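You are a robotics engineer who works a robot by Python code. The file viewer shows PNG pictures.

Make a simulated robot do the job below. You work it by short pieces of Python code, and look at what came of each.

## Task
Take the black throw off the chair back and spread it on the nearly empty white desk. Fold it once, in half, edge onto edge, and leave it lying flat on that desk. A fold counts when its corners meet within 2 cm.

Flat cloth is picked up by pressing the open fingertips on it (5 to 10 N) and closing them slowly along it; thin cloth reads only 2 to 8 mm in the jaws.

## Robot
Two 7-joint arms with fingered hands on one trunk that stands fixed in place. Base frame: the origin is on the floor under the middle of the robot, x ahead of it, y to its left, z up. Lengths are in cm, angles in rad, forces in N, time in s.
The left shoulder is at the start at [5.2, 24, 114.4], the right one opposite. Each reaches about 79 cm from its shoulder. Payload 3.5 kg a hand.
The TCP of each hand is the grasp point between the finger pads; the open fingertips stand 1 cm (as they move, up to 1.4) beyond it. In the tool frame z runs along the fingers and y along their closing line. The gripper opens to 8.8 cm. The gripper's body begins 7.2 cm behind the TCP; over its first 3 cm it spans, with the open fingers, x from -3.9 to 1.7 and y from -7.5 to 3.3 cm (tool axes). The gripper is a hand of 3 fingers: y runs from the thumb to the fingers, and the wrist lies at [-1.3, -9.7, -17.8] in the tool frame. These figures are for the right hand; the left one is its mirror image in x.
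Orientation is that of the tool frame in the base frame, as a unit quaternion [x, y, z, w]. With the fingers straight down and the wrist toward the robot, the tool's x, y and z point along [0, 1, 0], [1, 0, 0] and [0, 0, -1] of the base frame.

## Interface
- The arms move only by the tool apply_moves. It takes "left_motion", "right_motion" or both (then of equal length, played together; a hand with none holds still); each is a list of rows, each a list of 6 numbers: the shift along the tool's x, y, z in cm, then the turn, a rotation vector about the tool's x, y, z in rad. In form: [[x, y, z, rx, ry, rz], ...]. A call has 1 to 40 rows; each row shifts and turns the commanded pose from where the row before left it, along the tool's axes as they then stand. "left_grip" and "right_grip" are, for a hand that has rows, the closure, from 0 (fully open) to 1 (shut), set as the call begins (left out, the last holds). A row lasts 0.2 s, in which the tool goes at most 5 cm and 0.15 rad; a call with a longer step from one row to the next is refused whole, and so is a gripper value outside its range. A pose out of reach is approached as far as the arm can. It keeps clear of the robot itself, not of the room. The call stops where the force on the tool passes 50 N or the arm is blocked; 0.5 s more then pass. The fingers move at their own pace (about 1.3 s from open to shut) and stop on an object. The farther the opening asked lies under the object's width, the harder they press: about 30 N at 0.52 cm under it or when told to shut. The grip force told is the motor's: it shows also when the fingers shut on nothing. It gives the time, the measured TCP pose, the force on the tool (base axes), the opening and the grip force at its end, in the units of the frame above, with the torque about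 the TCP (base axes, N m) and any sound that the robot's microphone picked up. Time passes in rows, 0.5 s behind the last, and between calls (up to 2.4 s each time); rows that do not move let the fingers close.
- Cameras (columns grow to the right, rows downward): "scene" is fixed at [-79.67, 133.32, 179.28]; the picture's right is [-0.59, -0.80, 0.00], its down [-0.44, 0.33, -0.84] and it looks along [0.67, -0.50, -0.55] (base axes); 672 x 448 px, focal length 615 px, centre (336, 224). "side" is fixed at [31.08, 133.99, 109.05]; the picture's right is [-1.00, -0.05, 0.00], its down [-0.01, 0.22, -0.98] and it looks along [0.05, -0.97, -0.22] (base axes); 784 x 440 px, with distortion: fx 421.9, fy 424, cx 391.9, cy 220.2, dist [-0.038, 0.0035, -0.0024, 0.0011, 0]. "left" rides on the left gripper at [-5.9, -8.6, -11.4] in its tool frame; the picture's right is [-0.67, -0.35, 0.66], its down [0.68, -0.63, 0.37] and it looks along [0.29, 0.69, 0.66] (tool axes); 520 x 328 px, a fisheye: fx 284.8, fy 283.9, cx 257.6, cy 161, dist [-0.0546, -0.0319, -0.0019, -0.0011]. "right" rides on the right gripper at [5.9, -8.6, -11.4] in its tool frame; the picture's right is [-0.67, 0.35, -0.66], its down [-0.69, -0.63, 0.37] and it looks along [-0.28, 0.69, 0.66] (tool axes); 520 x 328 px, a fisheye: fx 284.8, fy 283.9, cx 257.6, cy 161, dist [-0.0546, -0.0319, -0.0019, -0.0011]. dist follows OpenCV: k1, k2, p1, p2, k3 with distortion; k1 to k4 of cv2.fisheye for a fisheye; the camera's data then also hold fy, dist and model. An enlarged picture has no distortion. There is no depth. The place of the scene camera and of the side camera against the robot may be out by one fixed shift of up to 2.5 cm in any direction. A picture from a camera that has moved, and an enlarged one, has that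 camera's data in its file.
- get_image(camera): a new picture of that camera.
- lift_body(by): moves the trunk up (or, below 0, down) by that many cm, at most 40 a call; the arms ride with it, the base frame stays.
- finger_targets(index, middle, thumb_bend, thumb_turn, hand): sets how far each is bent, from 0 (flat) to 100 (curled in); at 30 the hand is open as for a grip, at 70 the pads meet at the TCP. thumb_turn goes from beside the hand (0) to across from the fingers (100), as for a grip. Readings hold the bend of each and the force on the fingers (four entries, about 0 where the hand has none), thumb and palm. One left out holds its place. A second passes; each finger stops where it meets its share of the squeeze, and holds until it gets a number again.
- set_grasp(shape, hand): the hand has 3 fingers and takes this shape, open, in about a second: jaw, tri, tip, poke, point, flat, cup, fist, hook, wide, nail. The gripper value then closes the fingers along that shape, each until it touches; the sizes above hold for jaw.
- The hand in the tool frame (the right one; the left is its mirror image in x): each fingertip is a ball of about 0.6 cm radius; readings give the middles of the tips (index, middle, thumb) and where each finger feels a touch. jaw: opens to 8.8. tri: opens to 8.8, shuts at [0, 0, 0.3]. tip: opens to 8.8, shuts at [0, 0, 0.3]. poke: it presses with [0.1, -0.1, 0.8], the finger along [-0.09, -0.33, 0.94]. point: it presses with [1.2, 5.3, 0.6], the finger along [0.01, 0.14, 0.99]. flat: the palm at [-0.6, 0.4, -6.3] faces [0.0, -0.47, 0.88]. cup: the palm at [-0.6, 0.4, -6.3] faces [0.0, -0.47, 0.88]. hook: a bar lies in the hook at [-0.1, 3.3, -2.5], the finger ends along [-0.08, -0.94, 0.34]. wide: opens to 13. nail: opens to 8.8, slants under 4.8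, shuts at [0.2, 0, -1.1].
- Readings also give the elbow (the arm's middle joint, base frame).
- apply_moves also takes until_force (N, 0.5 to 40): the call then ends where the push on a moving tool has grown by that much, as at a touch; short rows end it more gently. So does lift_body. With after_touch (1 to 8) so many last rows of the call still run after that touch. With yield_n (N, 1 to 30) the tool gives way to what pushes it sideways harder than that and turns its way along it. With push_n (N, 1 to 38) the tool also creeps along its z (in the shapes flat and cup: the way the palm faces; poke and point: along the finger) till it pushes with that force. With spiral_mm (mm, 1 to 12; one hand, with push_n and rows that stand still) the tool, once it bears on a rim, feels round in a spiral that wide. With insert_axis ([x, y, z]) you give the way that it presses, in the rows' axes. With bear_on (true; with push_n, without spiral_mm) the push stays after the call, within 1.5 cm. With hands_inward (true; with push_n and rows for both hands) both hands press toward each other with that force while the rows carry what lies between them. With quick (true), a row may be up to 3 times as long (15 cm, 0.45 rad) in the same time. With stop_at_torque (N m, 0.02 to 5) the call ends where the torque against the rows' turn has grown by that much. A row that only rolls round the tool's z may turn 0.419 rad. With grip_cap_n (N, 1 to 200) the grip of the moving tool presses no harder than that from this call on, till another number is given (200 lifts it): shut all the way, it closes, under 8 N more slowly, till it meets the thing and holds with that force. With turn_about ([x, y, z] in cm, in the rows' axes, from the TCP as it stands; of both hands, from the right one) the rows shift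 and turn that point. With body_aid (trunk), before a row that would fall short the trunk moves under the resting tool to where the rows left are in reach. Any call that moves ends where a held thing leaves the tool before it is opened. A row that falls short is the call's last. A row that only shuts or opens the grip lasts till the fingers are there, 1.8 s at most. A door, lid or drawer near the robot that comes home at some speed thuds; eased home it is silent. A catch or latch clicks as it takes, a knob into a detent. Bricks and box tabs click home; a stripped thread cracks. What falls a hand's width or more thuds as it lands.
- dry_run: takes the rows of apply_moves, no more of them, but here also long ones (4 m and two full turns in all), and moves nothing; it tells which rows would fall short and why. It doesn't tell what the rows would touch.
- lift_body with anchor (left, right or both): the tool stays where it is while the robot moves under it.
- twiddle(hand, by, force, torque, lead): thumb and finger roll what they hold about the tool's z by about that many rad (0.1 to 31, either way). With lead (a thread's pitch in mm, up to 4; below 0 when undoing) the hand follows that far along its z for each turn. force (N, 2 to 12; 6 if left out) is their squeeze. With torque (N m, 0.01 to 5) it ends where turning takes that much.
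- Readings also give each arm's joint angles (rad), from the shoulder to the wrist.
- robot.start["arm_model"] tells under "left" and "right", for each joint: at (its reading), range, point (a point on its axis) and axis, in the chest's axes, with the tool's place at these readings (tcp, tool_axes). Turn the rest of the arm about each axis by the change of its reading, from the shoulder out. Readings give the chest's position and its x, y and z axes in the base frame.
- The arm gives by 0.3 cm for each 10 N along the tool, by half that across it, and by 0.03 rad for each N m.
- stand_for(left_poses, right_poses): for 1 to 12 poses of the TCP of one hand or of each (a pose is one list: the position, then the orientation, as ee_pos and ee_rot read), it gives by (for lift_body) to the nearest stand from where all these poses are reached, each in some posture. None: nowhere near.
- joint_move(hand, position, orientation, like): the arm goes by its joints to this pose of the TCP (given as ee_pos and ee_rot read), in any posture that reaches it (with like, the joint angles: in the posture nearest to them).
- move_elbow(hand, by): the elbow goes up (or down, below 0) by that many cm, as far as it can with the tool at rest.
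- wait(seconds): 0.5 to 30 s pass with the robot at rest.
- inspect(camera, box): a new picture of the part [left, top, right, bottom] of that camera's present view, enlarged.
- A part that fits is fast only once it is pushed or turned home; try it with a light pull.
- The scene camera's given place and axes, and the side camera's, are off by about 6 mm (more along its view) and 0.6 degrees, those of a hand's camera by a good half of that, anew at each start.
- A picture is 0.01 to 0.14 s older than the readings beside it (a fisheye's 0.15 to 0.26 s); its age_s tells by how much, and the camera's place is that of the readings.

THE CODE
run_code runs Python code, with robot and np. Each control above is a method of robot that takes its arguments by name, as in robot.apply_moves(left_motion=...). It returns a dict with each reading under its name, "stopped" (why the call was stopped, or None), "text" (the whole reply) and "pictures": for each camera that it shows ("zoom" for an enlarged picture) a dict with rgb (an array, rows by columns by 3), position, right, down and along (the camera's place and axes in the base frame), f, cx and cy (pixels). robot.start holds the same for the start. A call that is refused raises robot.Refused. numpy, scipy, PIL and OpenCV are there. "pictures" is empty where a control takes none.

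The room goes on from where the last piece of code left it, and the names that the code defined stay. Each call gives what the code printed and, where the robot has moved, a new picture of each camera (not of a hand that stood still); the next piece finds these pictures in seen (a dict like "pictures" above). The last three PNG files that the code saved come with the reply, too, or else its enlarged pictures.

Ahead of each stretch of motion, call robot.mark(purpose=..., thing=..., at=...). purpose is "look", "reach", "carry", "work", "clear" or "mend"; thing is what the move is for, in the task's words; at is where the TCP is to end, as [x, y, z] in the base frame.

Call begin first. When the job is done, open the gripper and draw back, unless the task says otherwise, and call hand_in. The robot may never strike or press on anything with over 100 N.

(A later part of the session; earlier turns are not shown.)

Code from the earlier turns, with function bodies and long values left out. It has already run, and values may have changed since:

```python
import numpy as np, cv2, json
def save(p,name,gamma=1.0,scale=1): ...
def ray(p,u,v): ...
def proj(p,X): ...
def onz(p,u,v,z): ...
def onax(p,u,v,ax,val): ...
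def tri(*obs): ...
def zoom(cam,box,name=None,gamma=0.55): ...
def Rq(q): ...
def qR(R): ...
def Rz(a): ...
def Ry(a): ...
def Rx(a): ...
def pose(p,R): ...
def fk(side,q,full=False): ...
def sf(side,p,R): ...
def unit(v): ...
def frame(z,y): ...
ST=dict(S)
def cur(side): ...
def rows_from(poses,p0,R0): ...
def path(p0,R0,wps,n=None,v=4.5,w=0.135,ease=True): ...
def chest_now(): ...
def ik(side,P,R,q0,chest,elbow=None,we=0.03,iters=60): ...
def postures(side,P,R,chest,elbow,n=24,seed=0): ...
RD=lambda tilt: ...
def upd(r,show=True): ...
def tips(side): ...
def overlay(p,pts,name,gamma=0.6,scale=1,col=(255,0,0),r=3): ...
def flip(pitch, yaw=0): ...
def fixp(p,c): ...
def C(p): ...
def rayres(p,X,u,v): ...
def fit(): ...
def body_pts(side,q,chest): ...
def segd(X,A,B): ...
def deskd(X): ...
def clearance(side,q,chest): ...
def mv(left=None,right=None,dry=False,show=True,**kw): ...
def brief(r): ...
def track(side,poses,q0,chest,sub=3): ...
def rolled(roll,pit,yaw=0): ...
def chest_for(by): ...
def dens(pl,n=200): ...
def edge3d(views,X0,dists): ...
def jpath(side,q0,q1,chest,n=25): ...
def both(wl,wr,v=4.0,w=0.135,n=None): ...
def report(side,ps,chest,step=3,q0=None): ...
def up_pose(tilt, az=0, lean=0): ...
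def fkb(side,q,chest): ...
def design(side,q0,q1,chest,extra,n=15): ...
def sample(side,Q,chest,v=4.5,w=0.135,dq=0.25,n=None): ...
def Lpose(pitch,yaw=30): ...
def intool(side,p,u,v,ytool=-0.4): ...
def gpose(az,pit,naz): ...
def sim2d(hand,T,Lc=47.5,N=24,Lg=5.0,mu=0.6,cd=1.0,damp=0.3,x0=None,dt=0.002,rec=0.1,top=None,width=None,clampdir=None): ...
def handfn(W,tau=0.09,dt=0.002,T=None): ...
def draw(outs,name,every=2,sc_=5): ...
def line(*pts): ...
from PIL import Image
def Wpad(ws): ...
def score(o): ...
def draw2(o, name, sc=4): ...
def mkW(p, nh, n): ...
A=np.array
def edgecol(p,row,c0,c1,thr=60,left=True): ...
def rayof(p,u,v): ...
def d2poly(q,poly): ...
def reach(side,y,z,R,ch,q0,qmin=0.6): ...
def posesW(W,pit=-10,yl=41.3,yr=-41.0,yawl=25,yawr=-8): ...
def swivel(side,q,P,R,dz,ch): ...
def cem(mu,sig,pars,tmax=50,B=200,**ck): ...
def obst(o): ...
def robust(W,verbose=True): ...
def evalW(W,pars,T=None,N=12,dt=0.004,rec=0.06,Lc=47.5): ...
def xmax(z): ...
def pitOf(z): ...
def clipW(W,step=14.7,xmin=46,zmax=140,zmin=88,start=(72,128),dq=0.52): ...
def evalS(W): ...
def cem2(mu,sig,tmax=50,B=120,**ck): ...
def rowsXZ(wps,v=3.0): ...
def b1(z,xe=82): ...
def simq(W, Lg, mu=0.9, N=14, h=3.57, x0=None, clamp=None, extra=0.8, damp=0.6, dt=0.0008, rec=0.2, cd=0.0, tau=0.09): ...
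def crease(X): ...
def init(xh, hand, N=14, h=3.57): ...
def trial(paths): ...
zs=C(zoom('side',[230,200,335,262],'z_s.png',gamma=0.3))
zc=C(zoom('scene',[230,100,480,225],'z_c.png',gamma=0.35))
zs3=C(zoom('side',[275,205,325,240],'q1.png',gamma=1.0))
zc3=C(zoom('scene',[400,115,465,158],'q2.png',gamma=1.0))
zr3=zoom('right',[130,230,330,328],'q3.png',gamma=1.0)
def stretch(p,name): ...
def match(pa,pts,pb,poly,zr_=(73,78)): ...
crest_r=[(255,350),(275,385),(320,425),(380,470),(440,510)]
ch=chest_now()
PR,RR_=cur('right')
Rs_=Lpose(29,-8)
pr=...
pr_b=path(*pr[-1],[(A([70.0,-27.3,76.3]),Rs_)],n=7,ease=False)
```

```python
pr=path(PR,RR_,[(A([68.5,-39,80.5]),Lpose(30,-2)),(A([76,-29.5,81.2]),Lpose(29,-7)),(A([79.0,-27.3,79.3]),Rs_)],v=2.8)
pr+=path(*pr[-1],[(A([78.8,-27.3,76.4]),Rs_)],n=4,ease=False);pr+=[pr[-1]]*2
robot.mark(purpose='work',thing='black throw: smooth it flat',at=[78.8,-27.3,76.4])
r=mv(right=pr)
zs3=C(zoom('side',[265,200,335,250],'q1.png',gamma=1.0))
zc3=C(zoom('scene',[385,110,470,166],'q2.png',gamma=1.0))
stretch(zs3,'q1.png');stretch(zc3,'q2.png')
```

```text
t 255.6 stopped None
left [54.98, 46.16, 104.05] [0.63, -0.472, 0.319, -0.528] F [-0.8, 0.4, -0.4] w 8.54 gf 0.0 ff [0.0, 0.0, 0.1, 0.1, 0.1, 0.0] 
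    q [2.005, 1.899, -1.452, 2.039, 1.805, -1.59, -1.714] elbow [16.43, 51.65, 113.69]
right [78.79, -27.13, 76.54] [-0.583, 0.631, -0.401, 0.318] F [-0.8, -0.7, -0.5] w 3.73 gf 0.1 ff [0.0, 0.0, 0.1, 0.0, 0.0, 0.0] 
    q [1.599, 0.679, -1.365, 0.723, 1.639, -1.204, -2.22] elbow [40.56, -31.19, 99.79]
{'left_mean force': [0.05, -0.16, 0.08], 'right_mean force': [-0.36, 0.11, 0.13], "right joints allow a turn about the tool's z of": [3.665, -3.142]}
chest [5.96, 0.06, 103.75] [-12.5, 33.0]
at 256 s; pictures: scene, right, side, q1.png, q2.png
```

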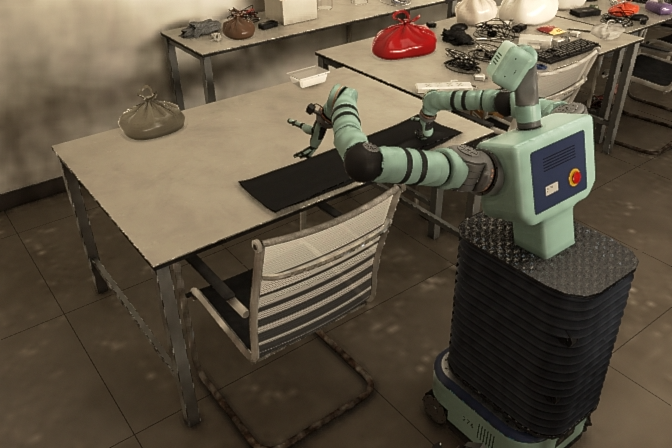

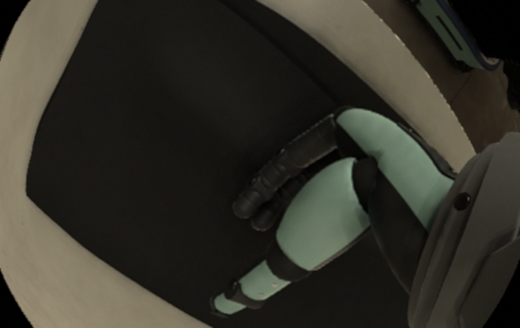

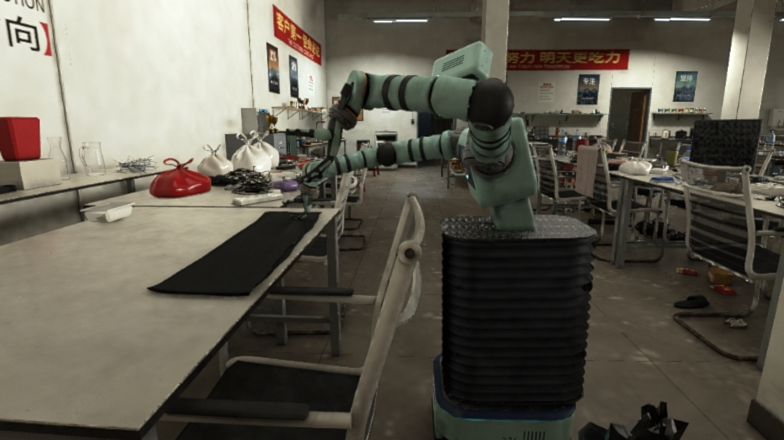

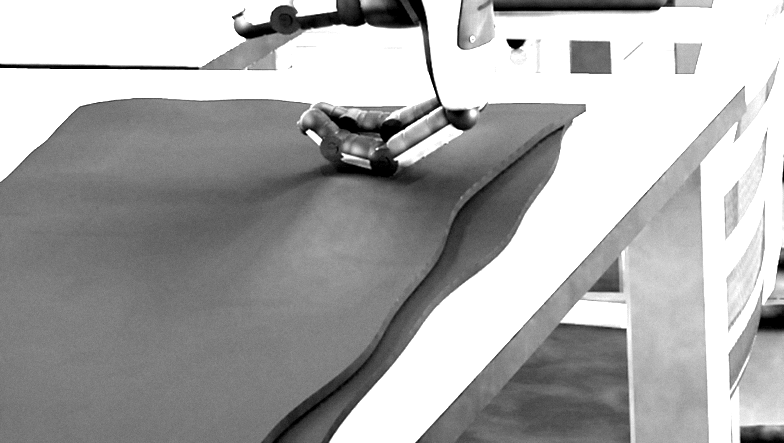

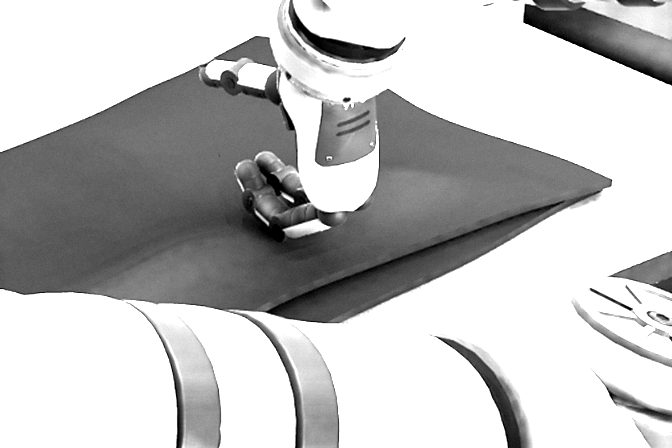

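```python
PR,RR_=cur('right')
pr=path(PR,RR_,[(A([77.5,-27.2,76.1]),Rs_),(A([71.5,-27.2,76.05]),Rs_)],n=7,ease=False)
pr+=path(*pr[-1],[(A([68.5,-27.4,77.3]),Rs_),(A([63.0,-30,83]),Lpose(27,-8))],n=5,ease=False)
robot.mark(purpose='work',thing='black throw: smooth it flat',at=[63,-30,83])
r=mv(right=pr)
zs3=C(zoom('side',[265,200,335,250],'q1.png',gamma=1.0))
zc3=C(zoom('scene',[385,110,470,166],'q2.png',gamma=1.0))
zr3=zoom('right',[60,100,330,328],'q3.png',gamma=1.0)
stretch(zs3,'q1.png');stretch(zc3,'q2.png');stretch(zr3,'q3.png')
```

```text
t 259.1 stopped None
left [55.02, 46.11, 104.1] [0.63, -0.471, 0.319, -0.528] F [-0.2, -0.3, 0.6] w 8.54 gf 0.0 ff [0.0, 0.1, 0.0, 0.0, 0.0, 0.0] 
    q [2.002, 1.895, -1.454, 2.035, 1.801, -1.587, -1.714] elbow [16.3, 51.77, 113.86]
right [63.03, -30.03, 82.82] [-0.575, 0.627, -0.411, 0.327] F [0.7, -0.7, 0.3] w 3.73 gf 0.1 ff [0.0, 0.0, 0.1, 0.0, 0.1, 0.0] 
    q [1.623, 1.307, -1.459, 1.843, 1.536, -1.346, -1.604] elbow [31.67, -45.77, 107.0]
{"right joints allow a turn about the tool's z of": [3.316, -3.142]}
chest [5.92, -0.02, 103.95] [-12.5, 33.0]
at 259 s; pictures: scene, right, side, q1.png, q2.png, q3.png
```

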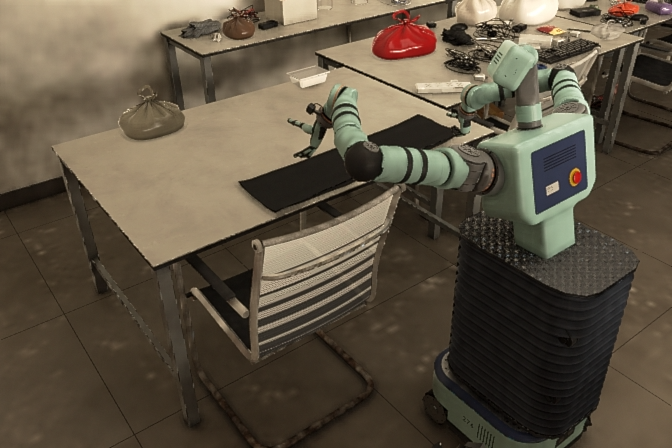

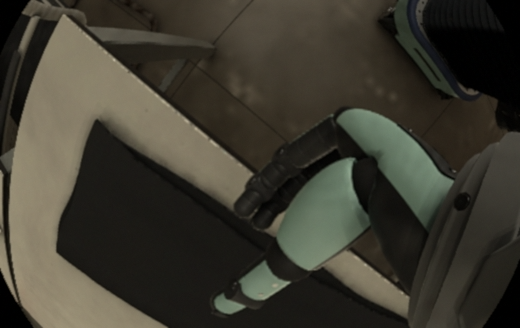

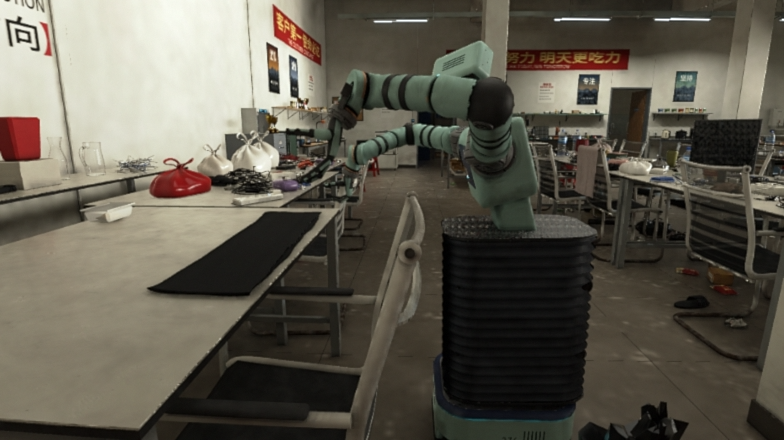

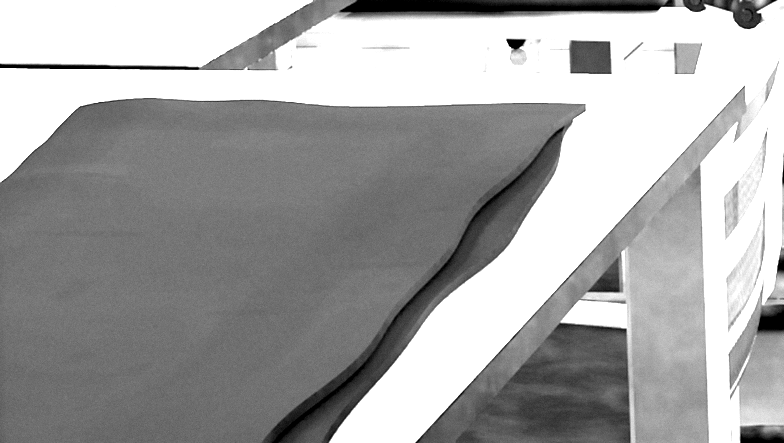

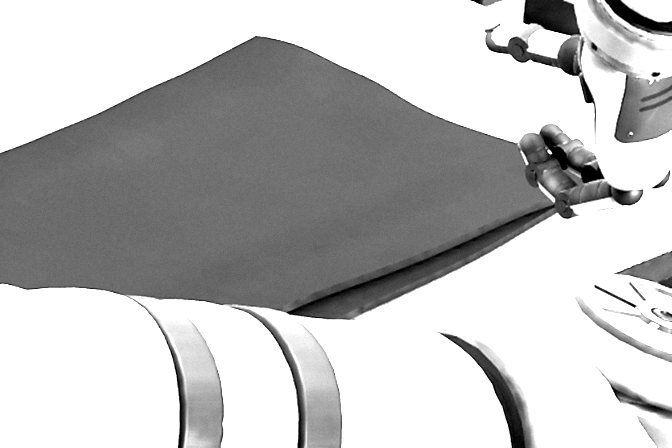

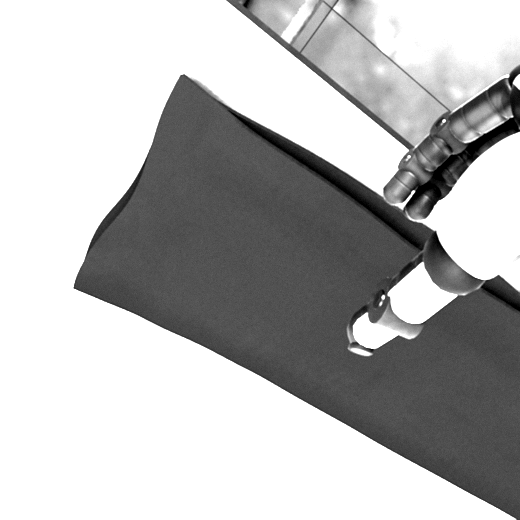

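```python
ch=chest_now()
PR,RR_=cur('right')
pr=path(PR,RR_,[(A([58.5,-35,91]),Lpose(24,-9)),(A([55,-41,102]),Lpose(20,-12))],v=4.0)
report('right',pr,ch,3)
robot.mark(purpose='clear',thing='black throw',at=[55,-41,102])
r=mv(right=pr,right_grip=0.0)
r=robot.wait(seconds=2); upd(r,False)
a1=C(zoom('side',[230,280,270,305],'a1.png',gamma=0.4))
a2=C(zoom('scene',[255,198,295,224],'a2.png',gamma=0.4))
a3=C(zoom('side',[300,203,340,228],'a3.png',gamma=0.4))
a4=C(zoom('scene',[440,120,480,146],'a4.png',gamma=0.4))
im=Image.new('RGB',(1456,896))
for i,n in enumerate(['a1.png','a2.png','a3.png','a4.png']):
    im.paste(Image.open(n),((i%2)*784,(i//2)*448))
zs2=C(zoom('side',[135,190,345,310],'z_s2.png',gamma=0.4))
zr=zoom('right',[120,120,300,300],'z_r.png',gamma=0.35)
im.save('m.png')
```

```text
r 0 [ 62.08 -30.95  84.27] [ 1.63  1.35 -1.45  1.89  1.54 -1.36 -1.6 ] [ 31.07 -46.85 107.75] e0.00 chair 48.9 upper desk 7.3 fing
r 3 [ 57.47 -36.49  93.61] [ 1.75  1.66 -1.39  2.08  1.71 -1.44 -1.68] [ 23.38 -50.56 112.13] e0.00 chair 50.2 upper desk 17.4 fing
r 6 [ 55. -41. 102.] [ 1.87  1.84 -1.31  2.07  1.91 -1.57 -1.78] [ 18.27 -51.64 113.94] e0.00 chair 50.8 upper desk 25.8 fing
t 261.0 stopped None
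left [55.13, 46.19, 104.23] [0.631, -0.472, 0.318, -0.528] F [-0.5, -0.1, -0.6] w 8.54 gf 0.1 ff [0.0, 0.1, 0.1, 0.0, 0.0, 0.1] 
    q [2.0, 1.892, -1.454, 2.033, 1.801, -1.585, -1.714] elbow [16.27, 51.7, 113.85]
right [55.04, -41.16, 102.22] [-0.537, 0.618, -0.462, 0.341] F [0.2, 0.2, 0.6] w 8.26 gf 0.0 ff [0.0, 0.0, 0.0, 0.0, 0.0, 0.0] 
    q [1.827, 1.843, -1.26, 2.059, 1.932, -1.583, -1.805] elbow [17.93, -51.82, 114.03]
{"right joints allow a turn about the tool's z of": [2.269, -2.443]}
chest [5.87, -0.05, 103.95] [-12.5, 33.0]
at 263 s; pictures: scene, right, side, z_s2.png, z_r.png, m.png
```

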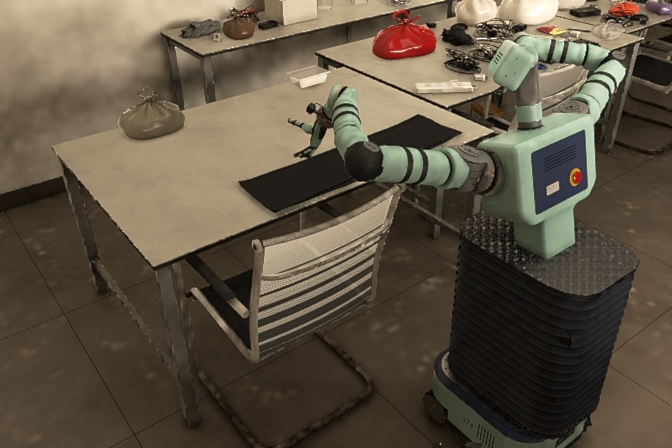

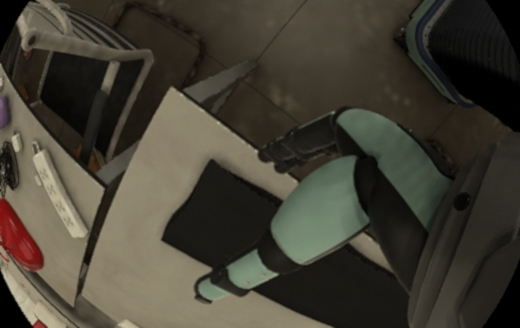

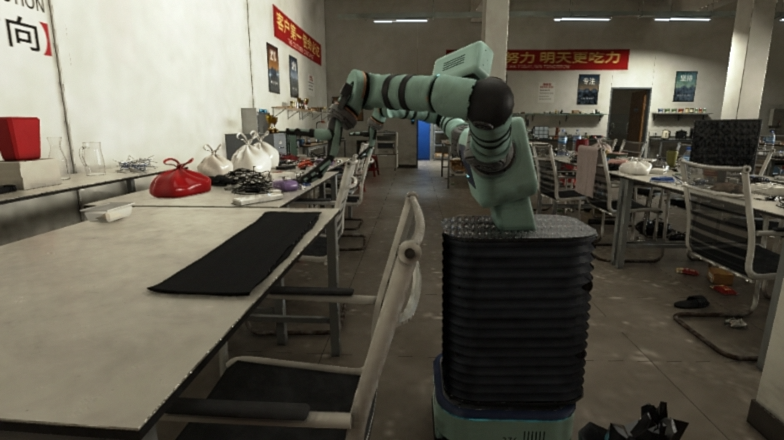

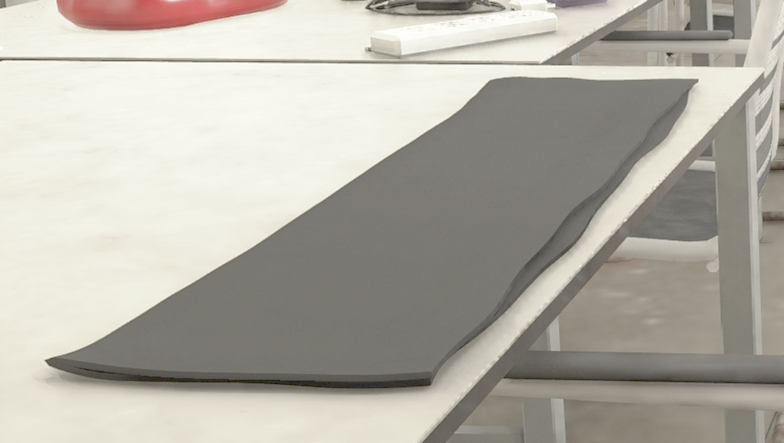

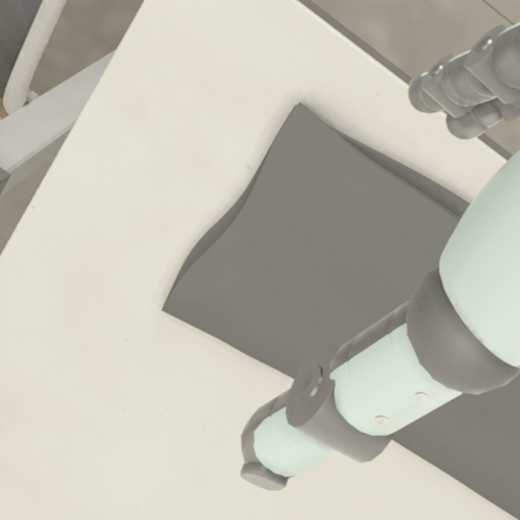

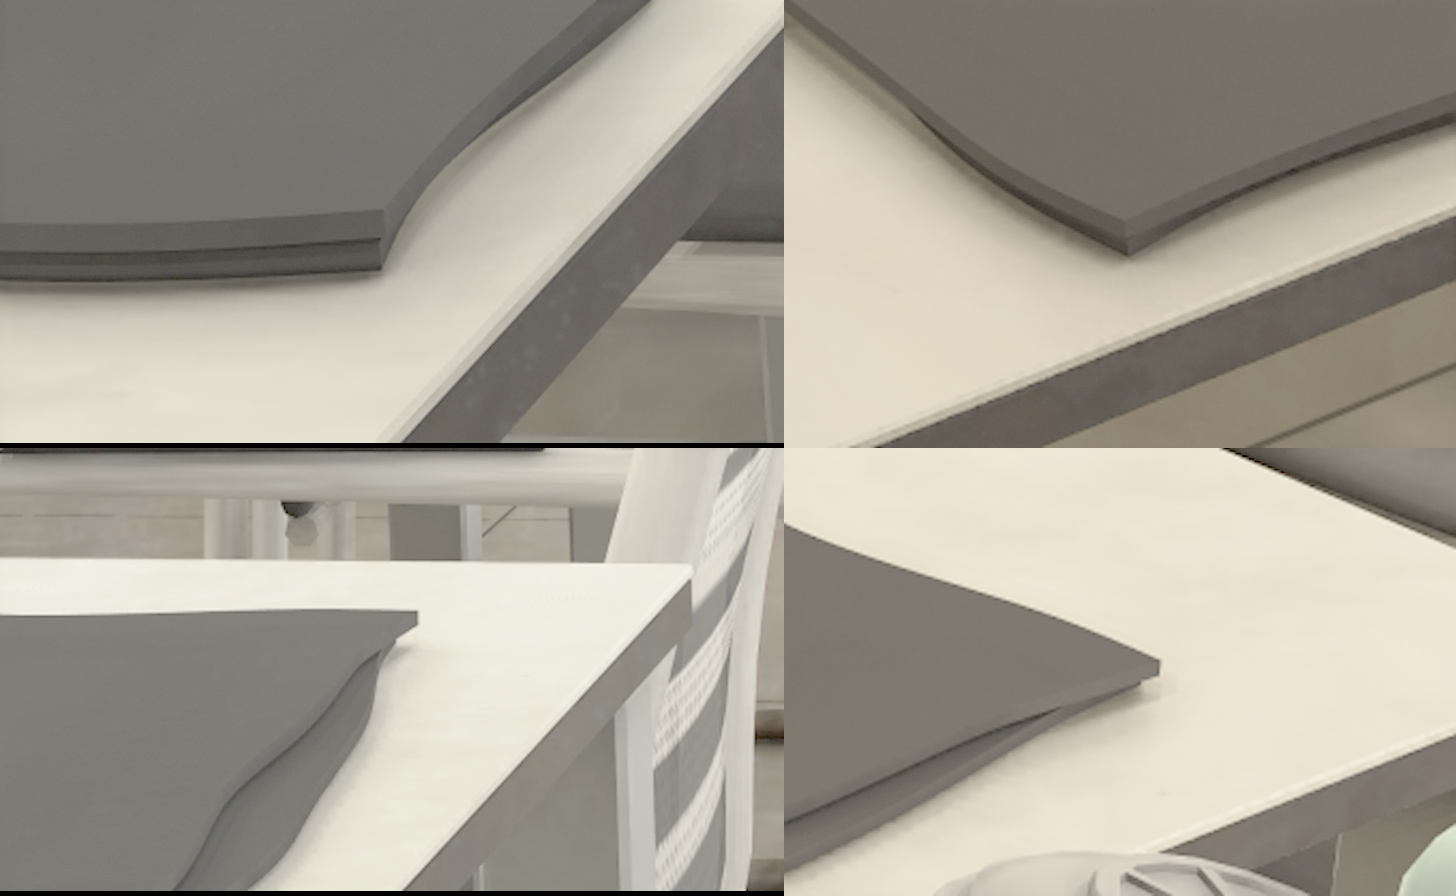

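```python
Lt=tri((a1,384,238),(a2,1127-784,238))[0];Lb=tri((a1,381,269),(a2,1130-784,255))[0]
Rt=tri((a3,418,626-448),(a4,1159-784,674-448))[0];Rb=tri((a3,396,642-448),(a4,1141-784,685-448))[0]
print('left',Lt.round(2),Lb.round(2),np.linalg.norm(Lt-Lb).round(2))
print('right',Rt.round(2),Rb.round(2),np.linalg.norm(Rt-Rb).round(2))
print(ST['left_grip_width'],ST['right_grip_width'],ST['left_ee_pos'],ST['right_ee_pos'])
```

```text
left [66.98 46.9  73.64] [67.12 46.78 73.11] 0.56
right [ 70.66 -44.31  73.91] [ 71.32 -44.42  73.37] 0.86
8.54 8.26 [55.11, 46.18, 104.26] [55.03, -41.16, 102.2]
at 263 s; pictures: none, as the robot has not moved
```

Request:
hand_in()

```text
Handed in.
```

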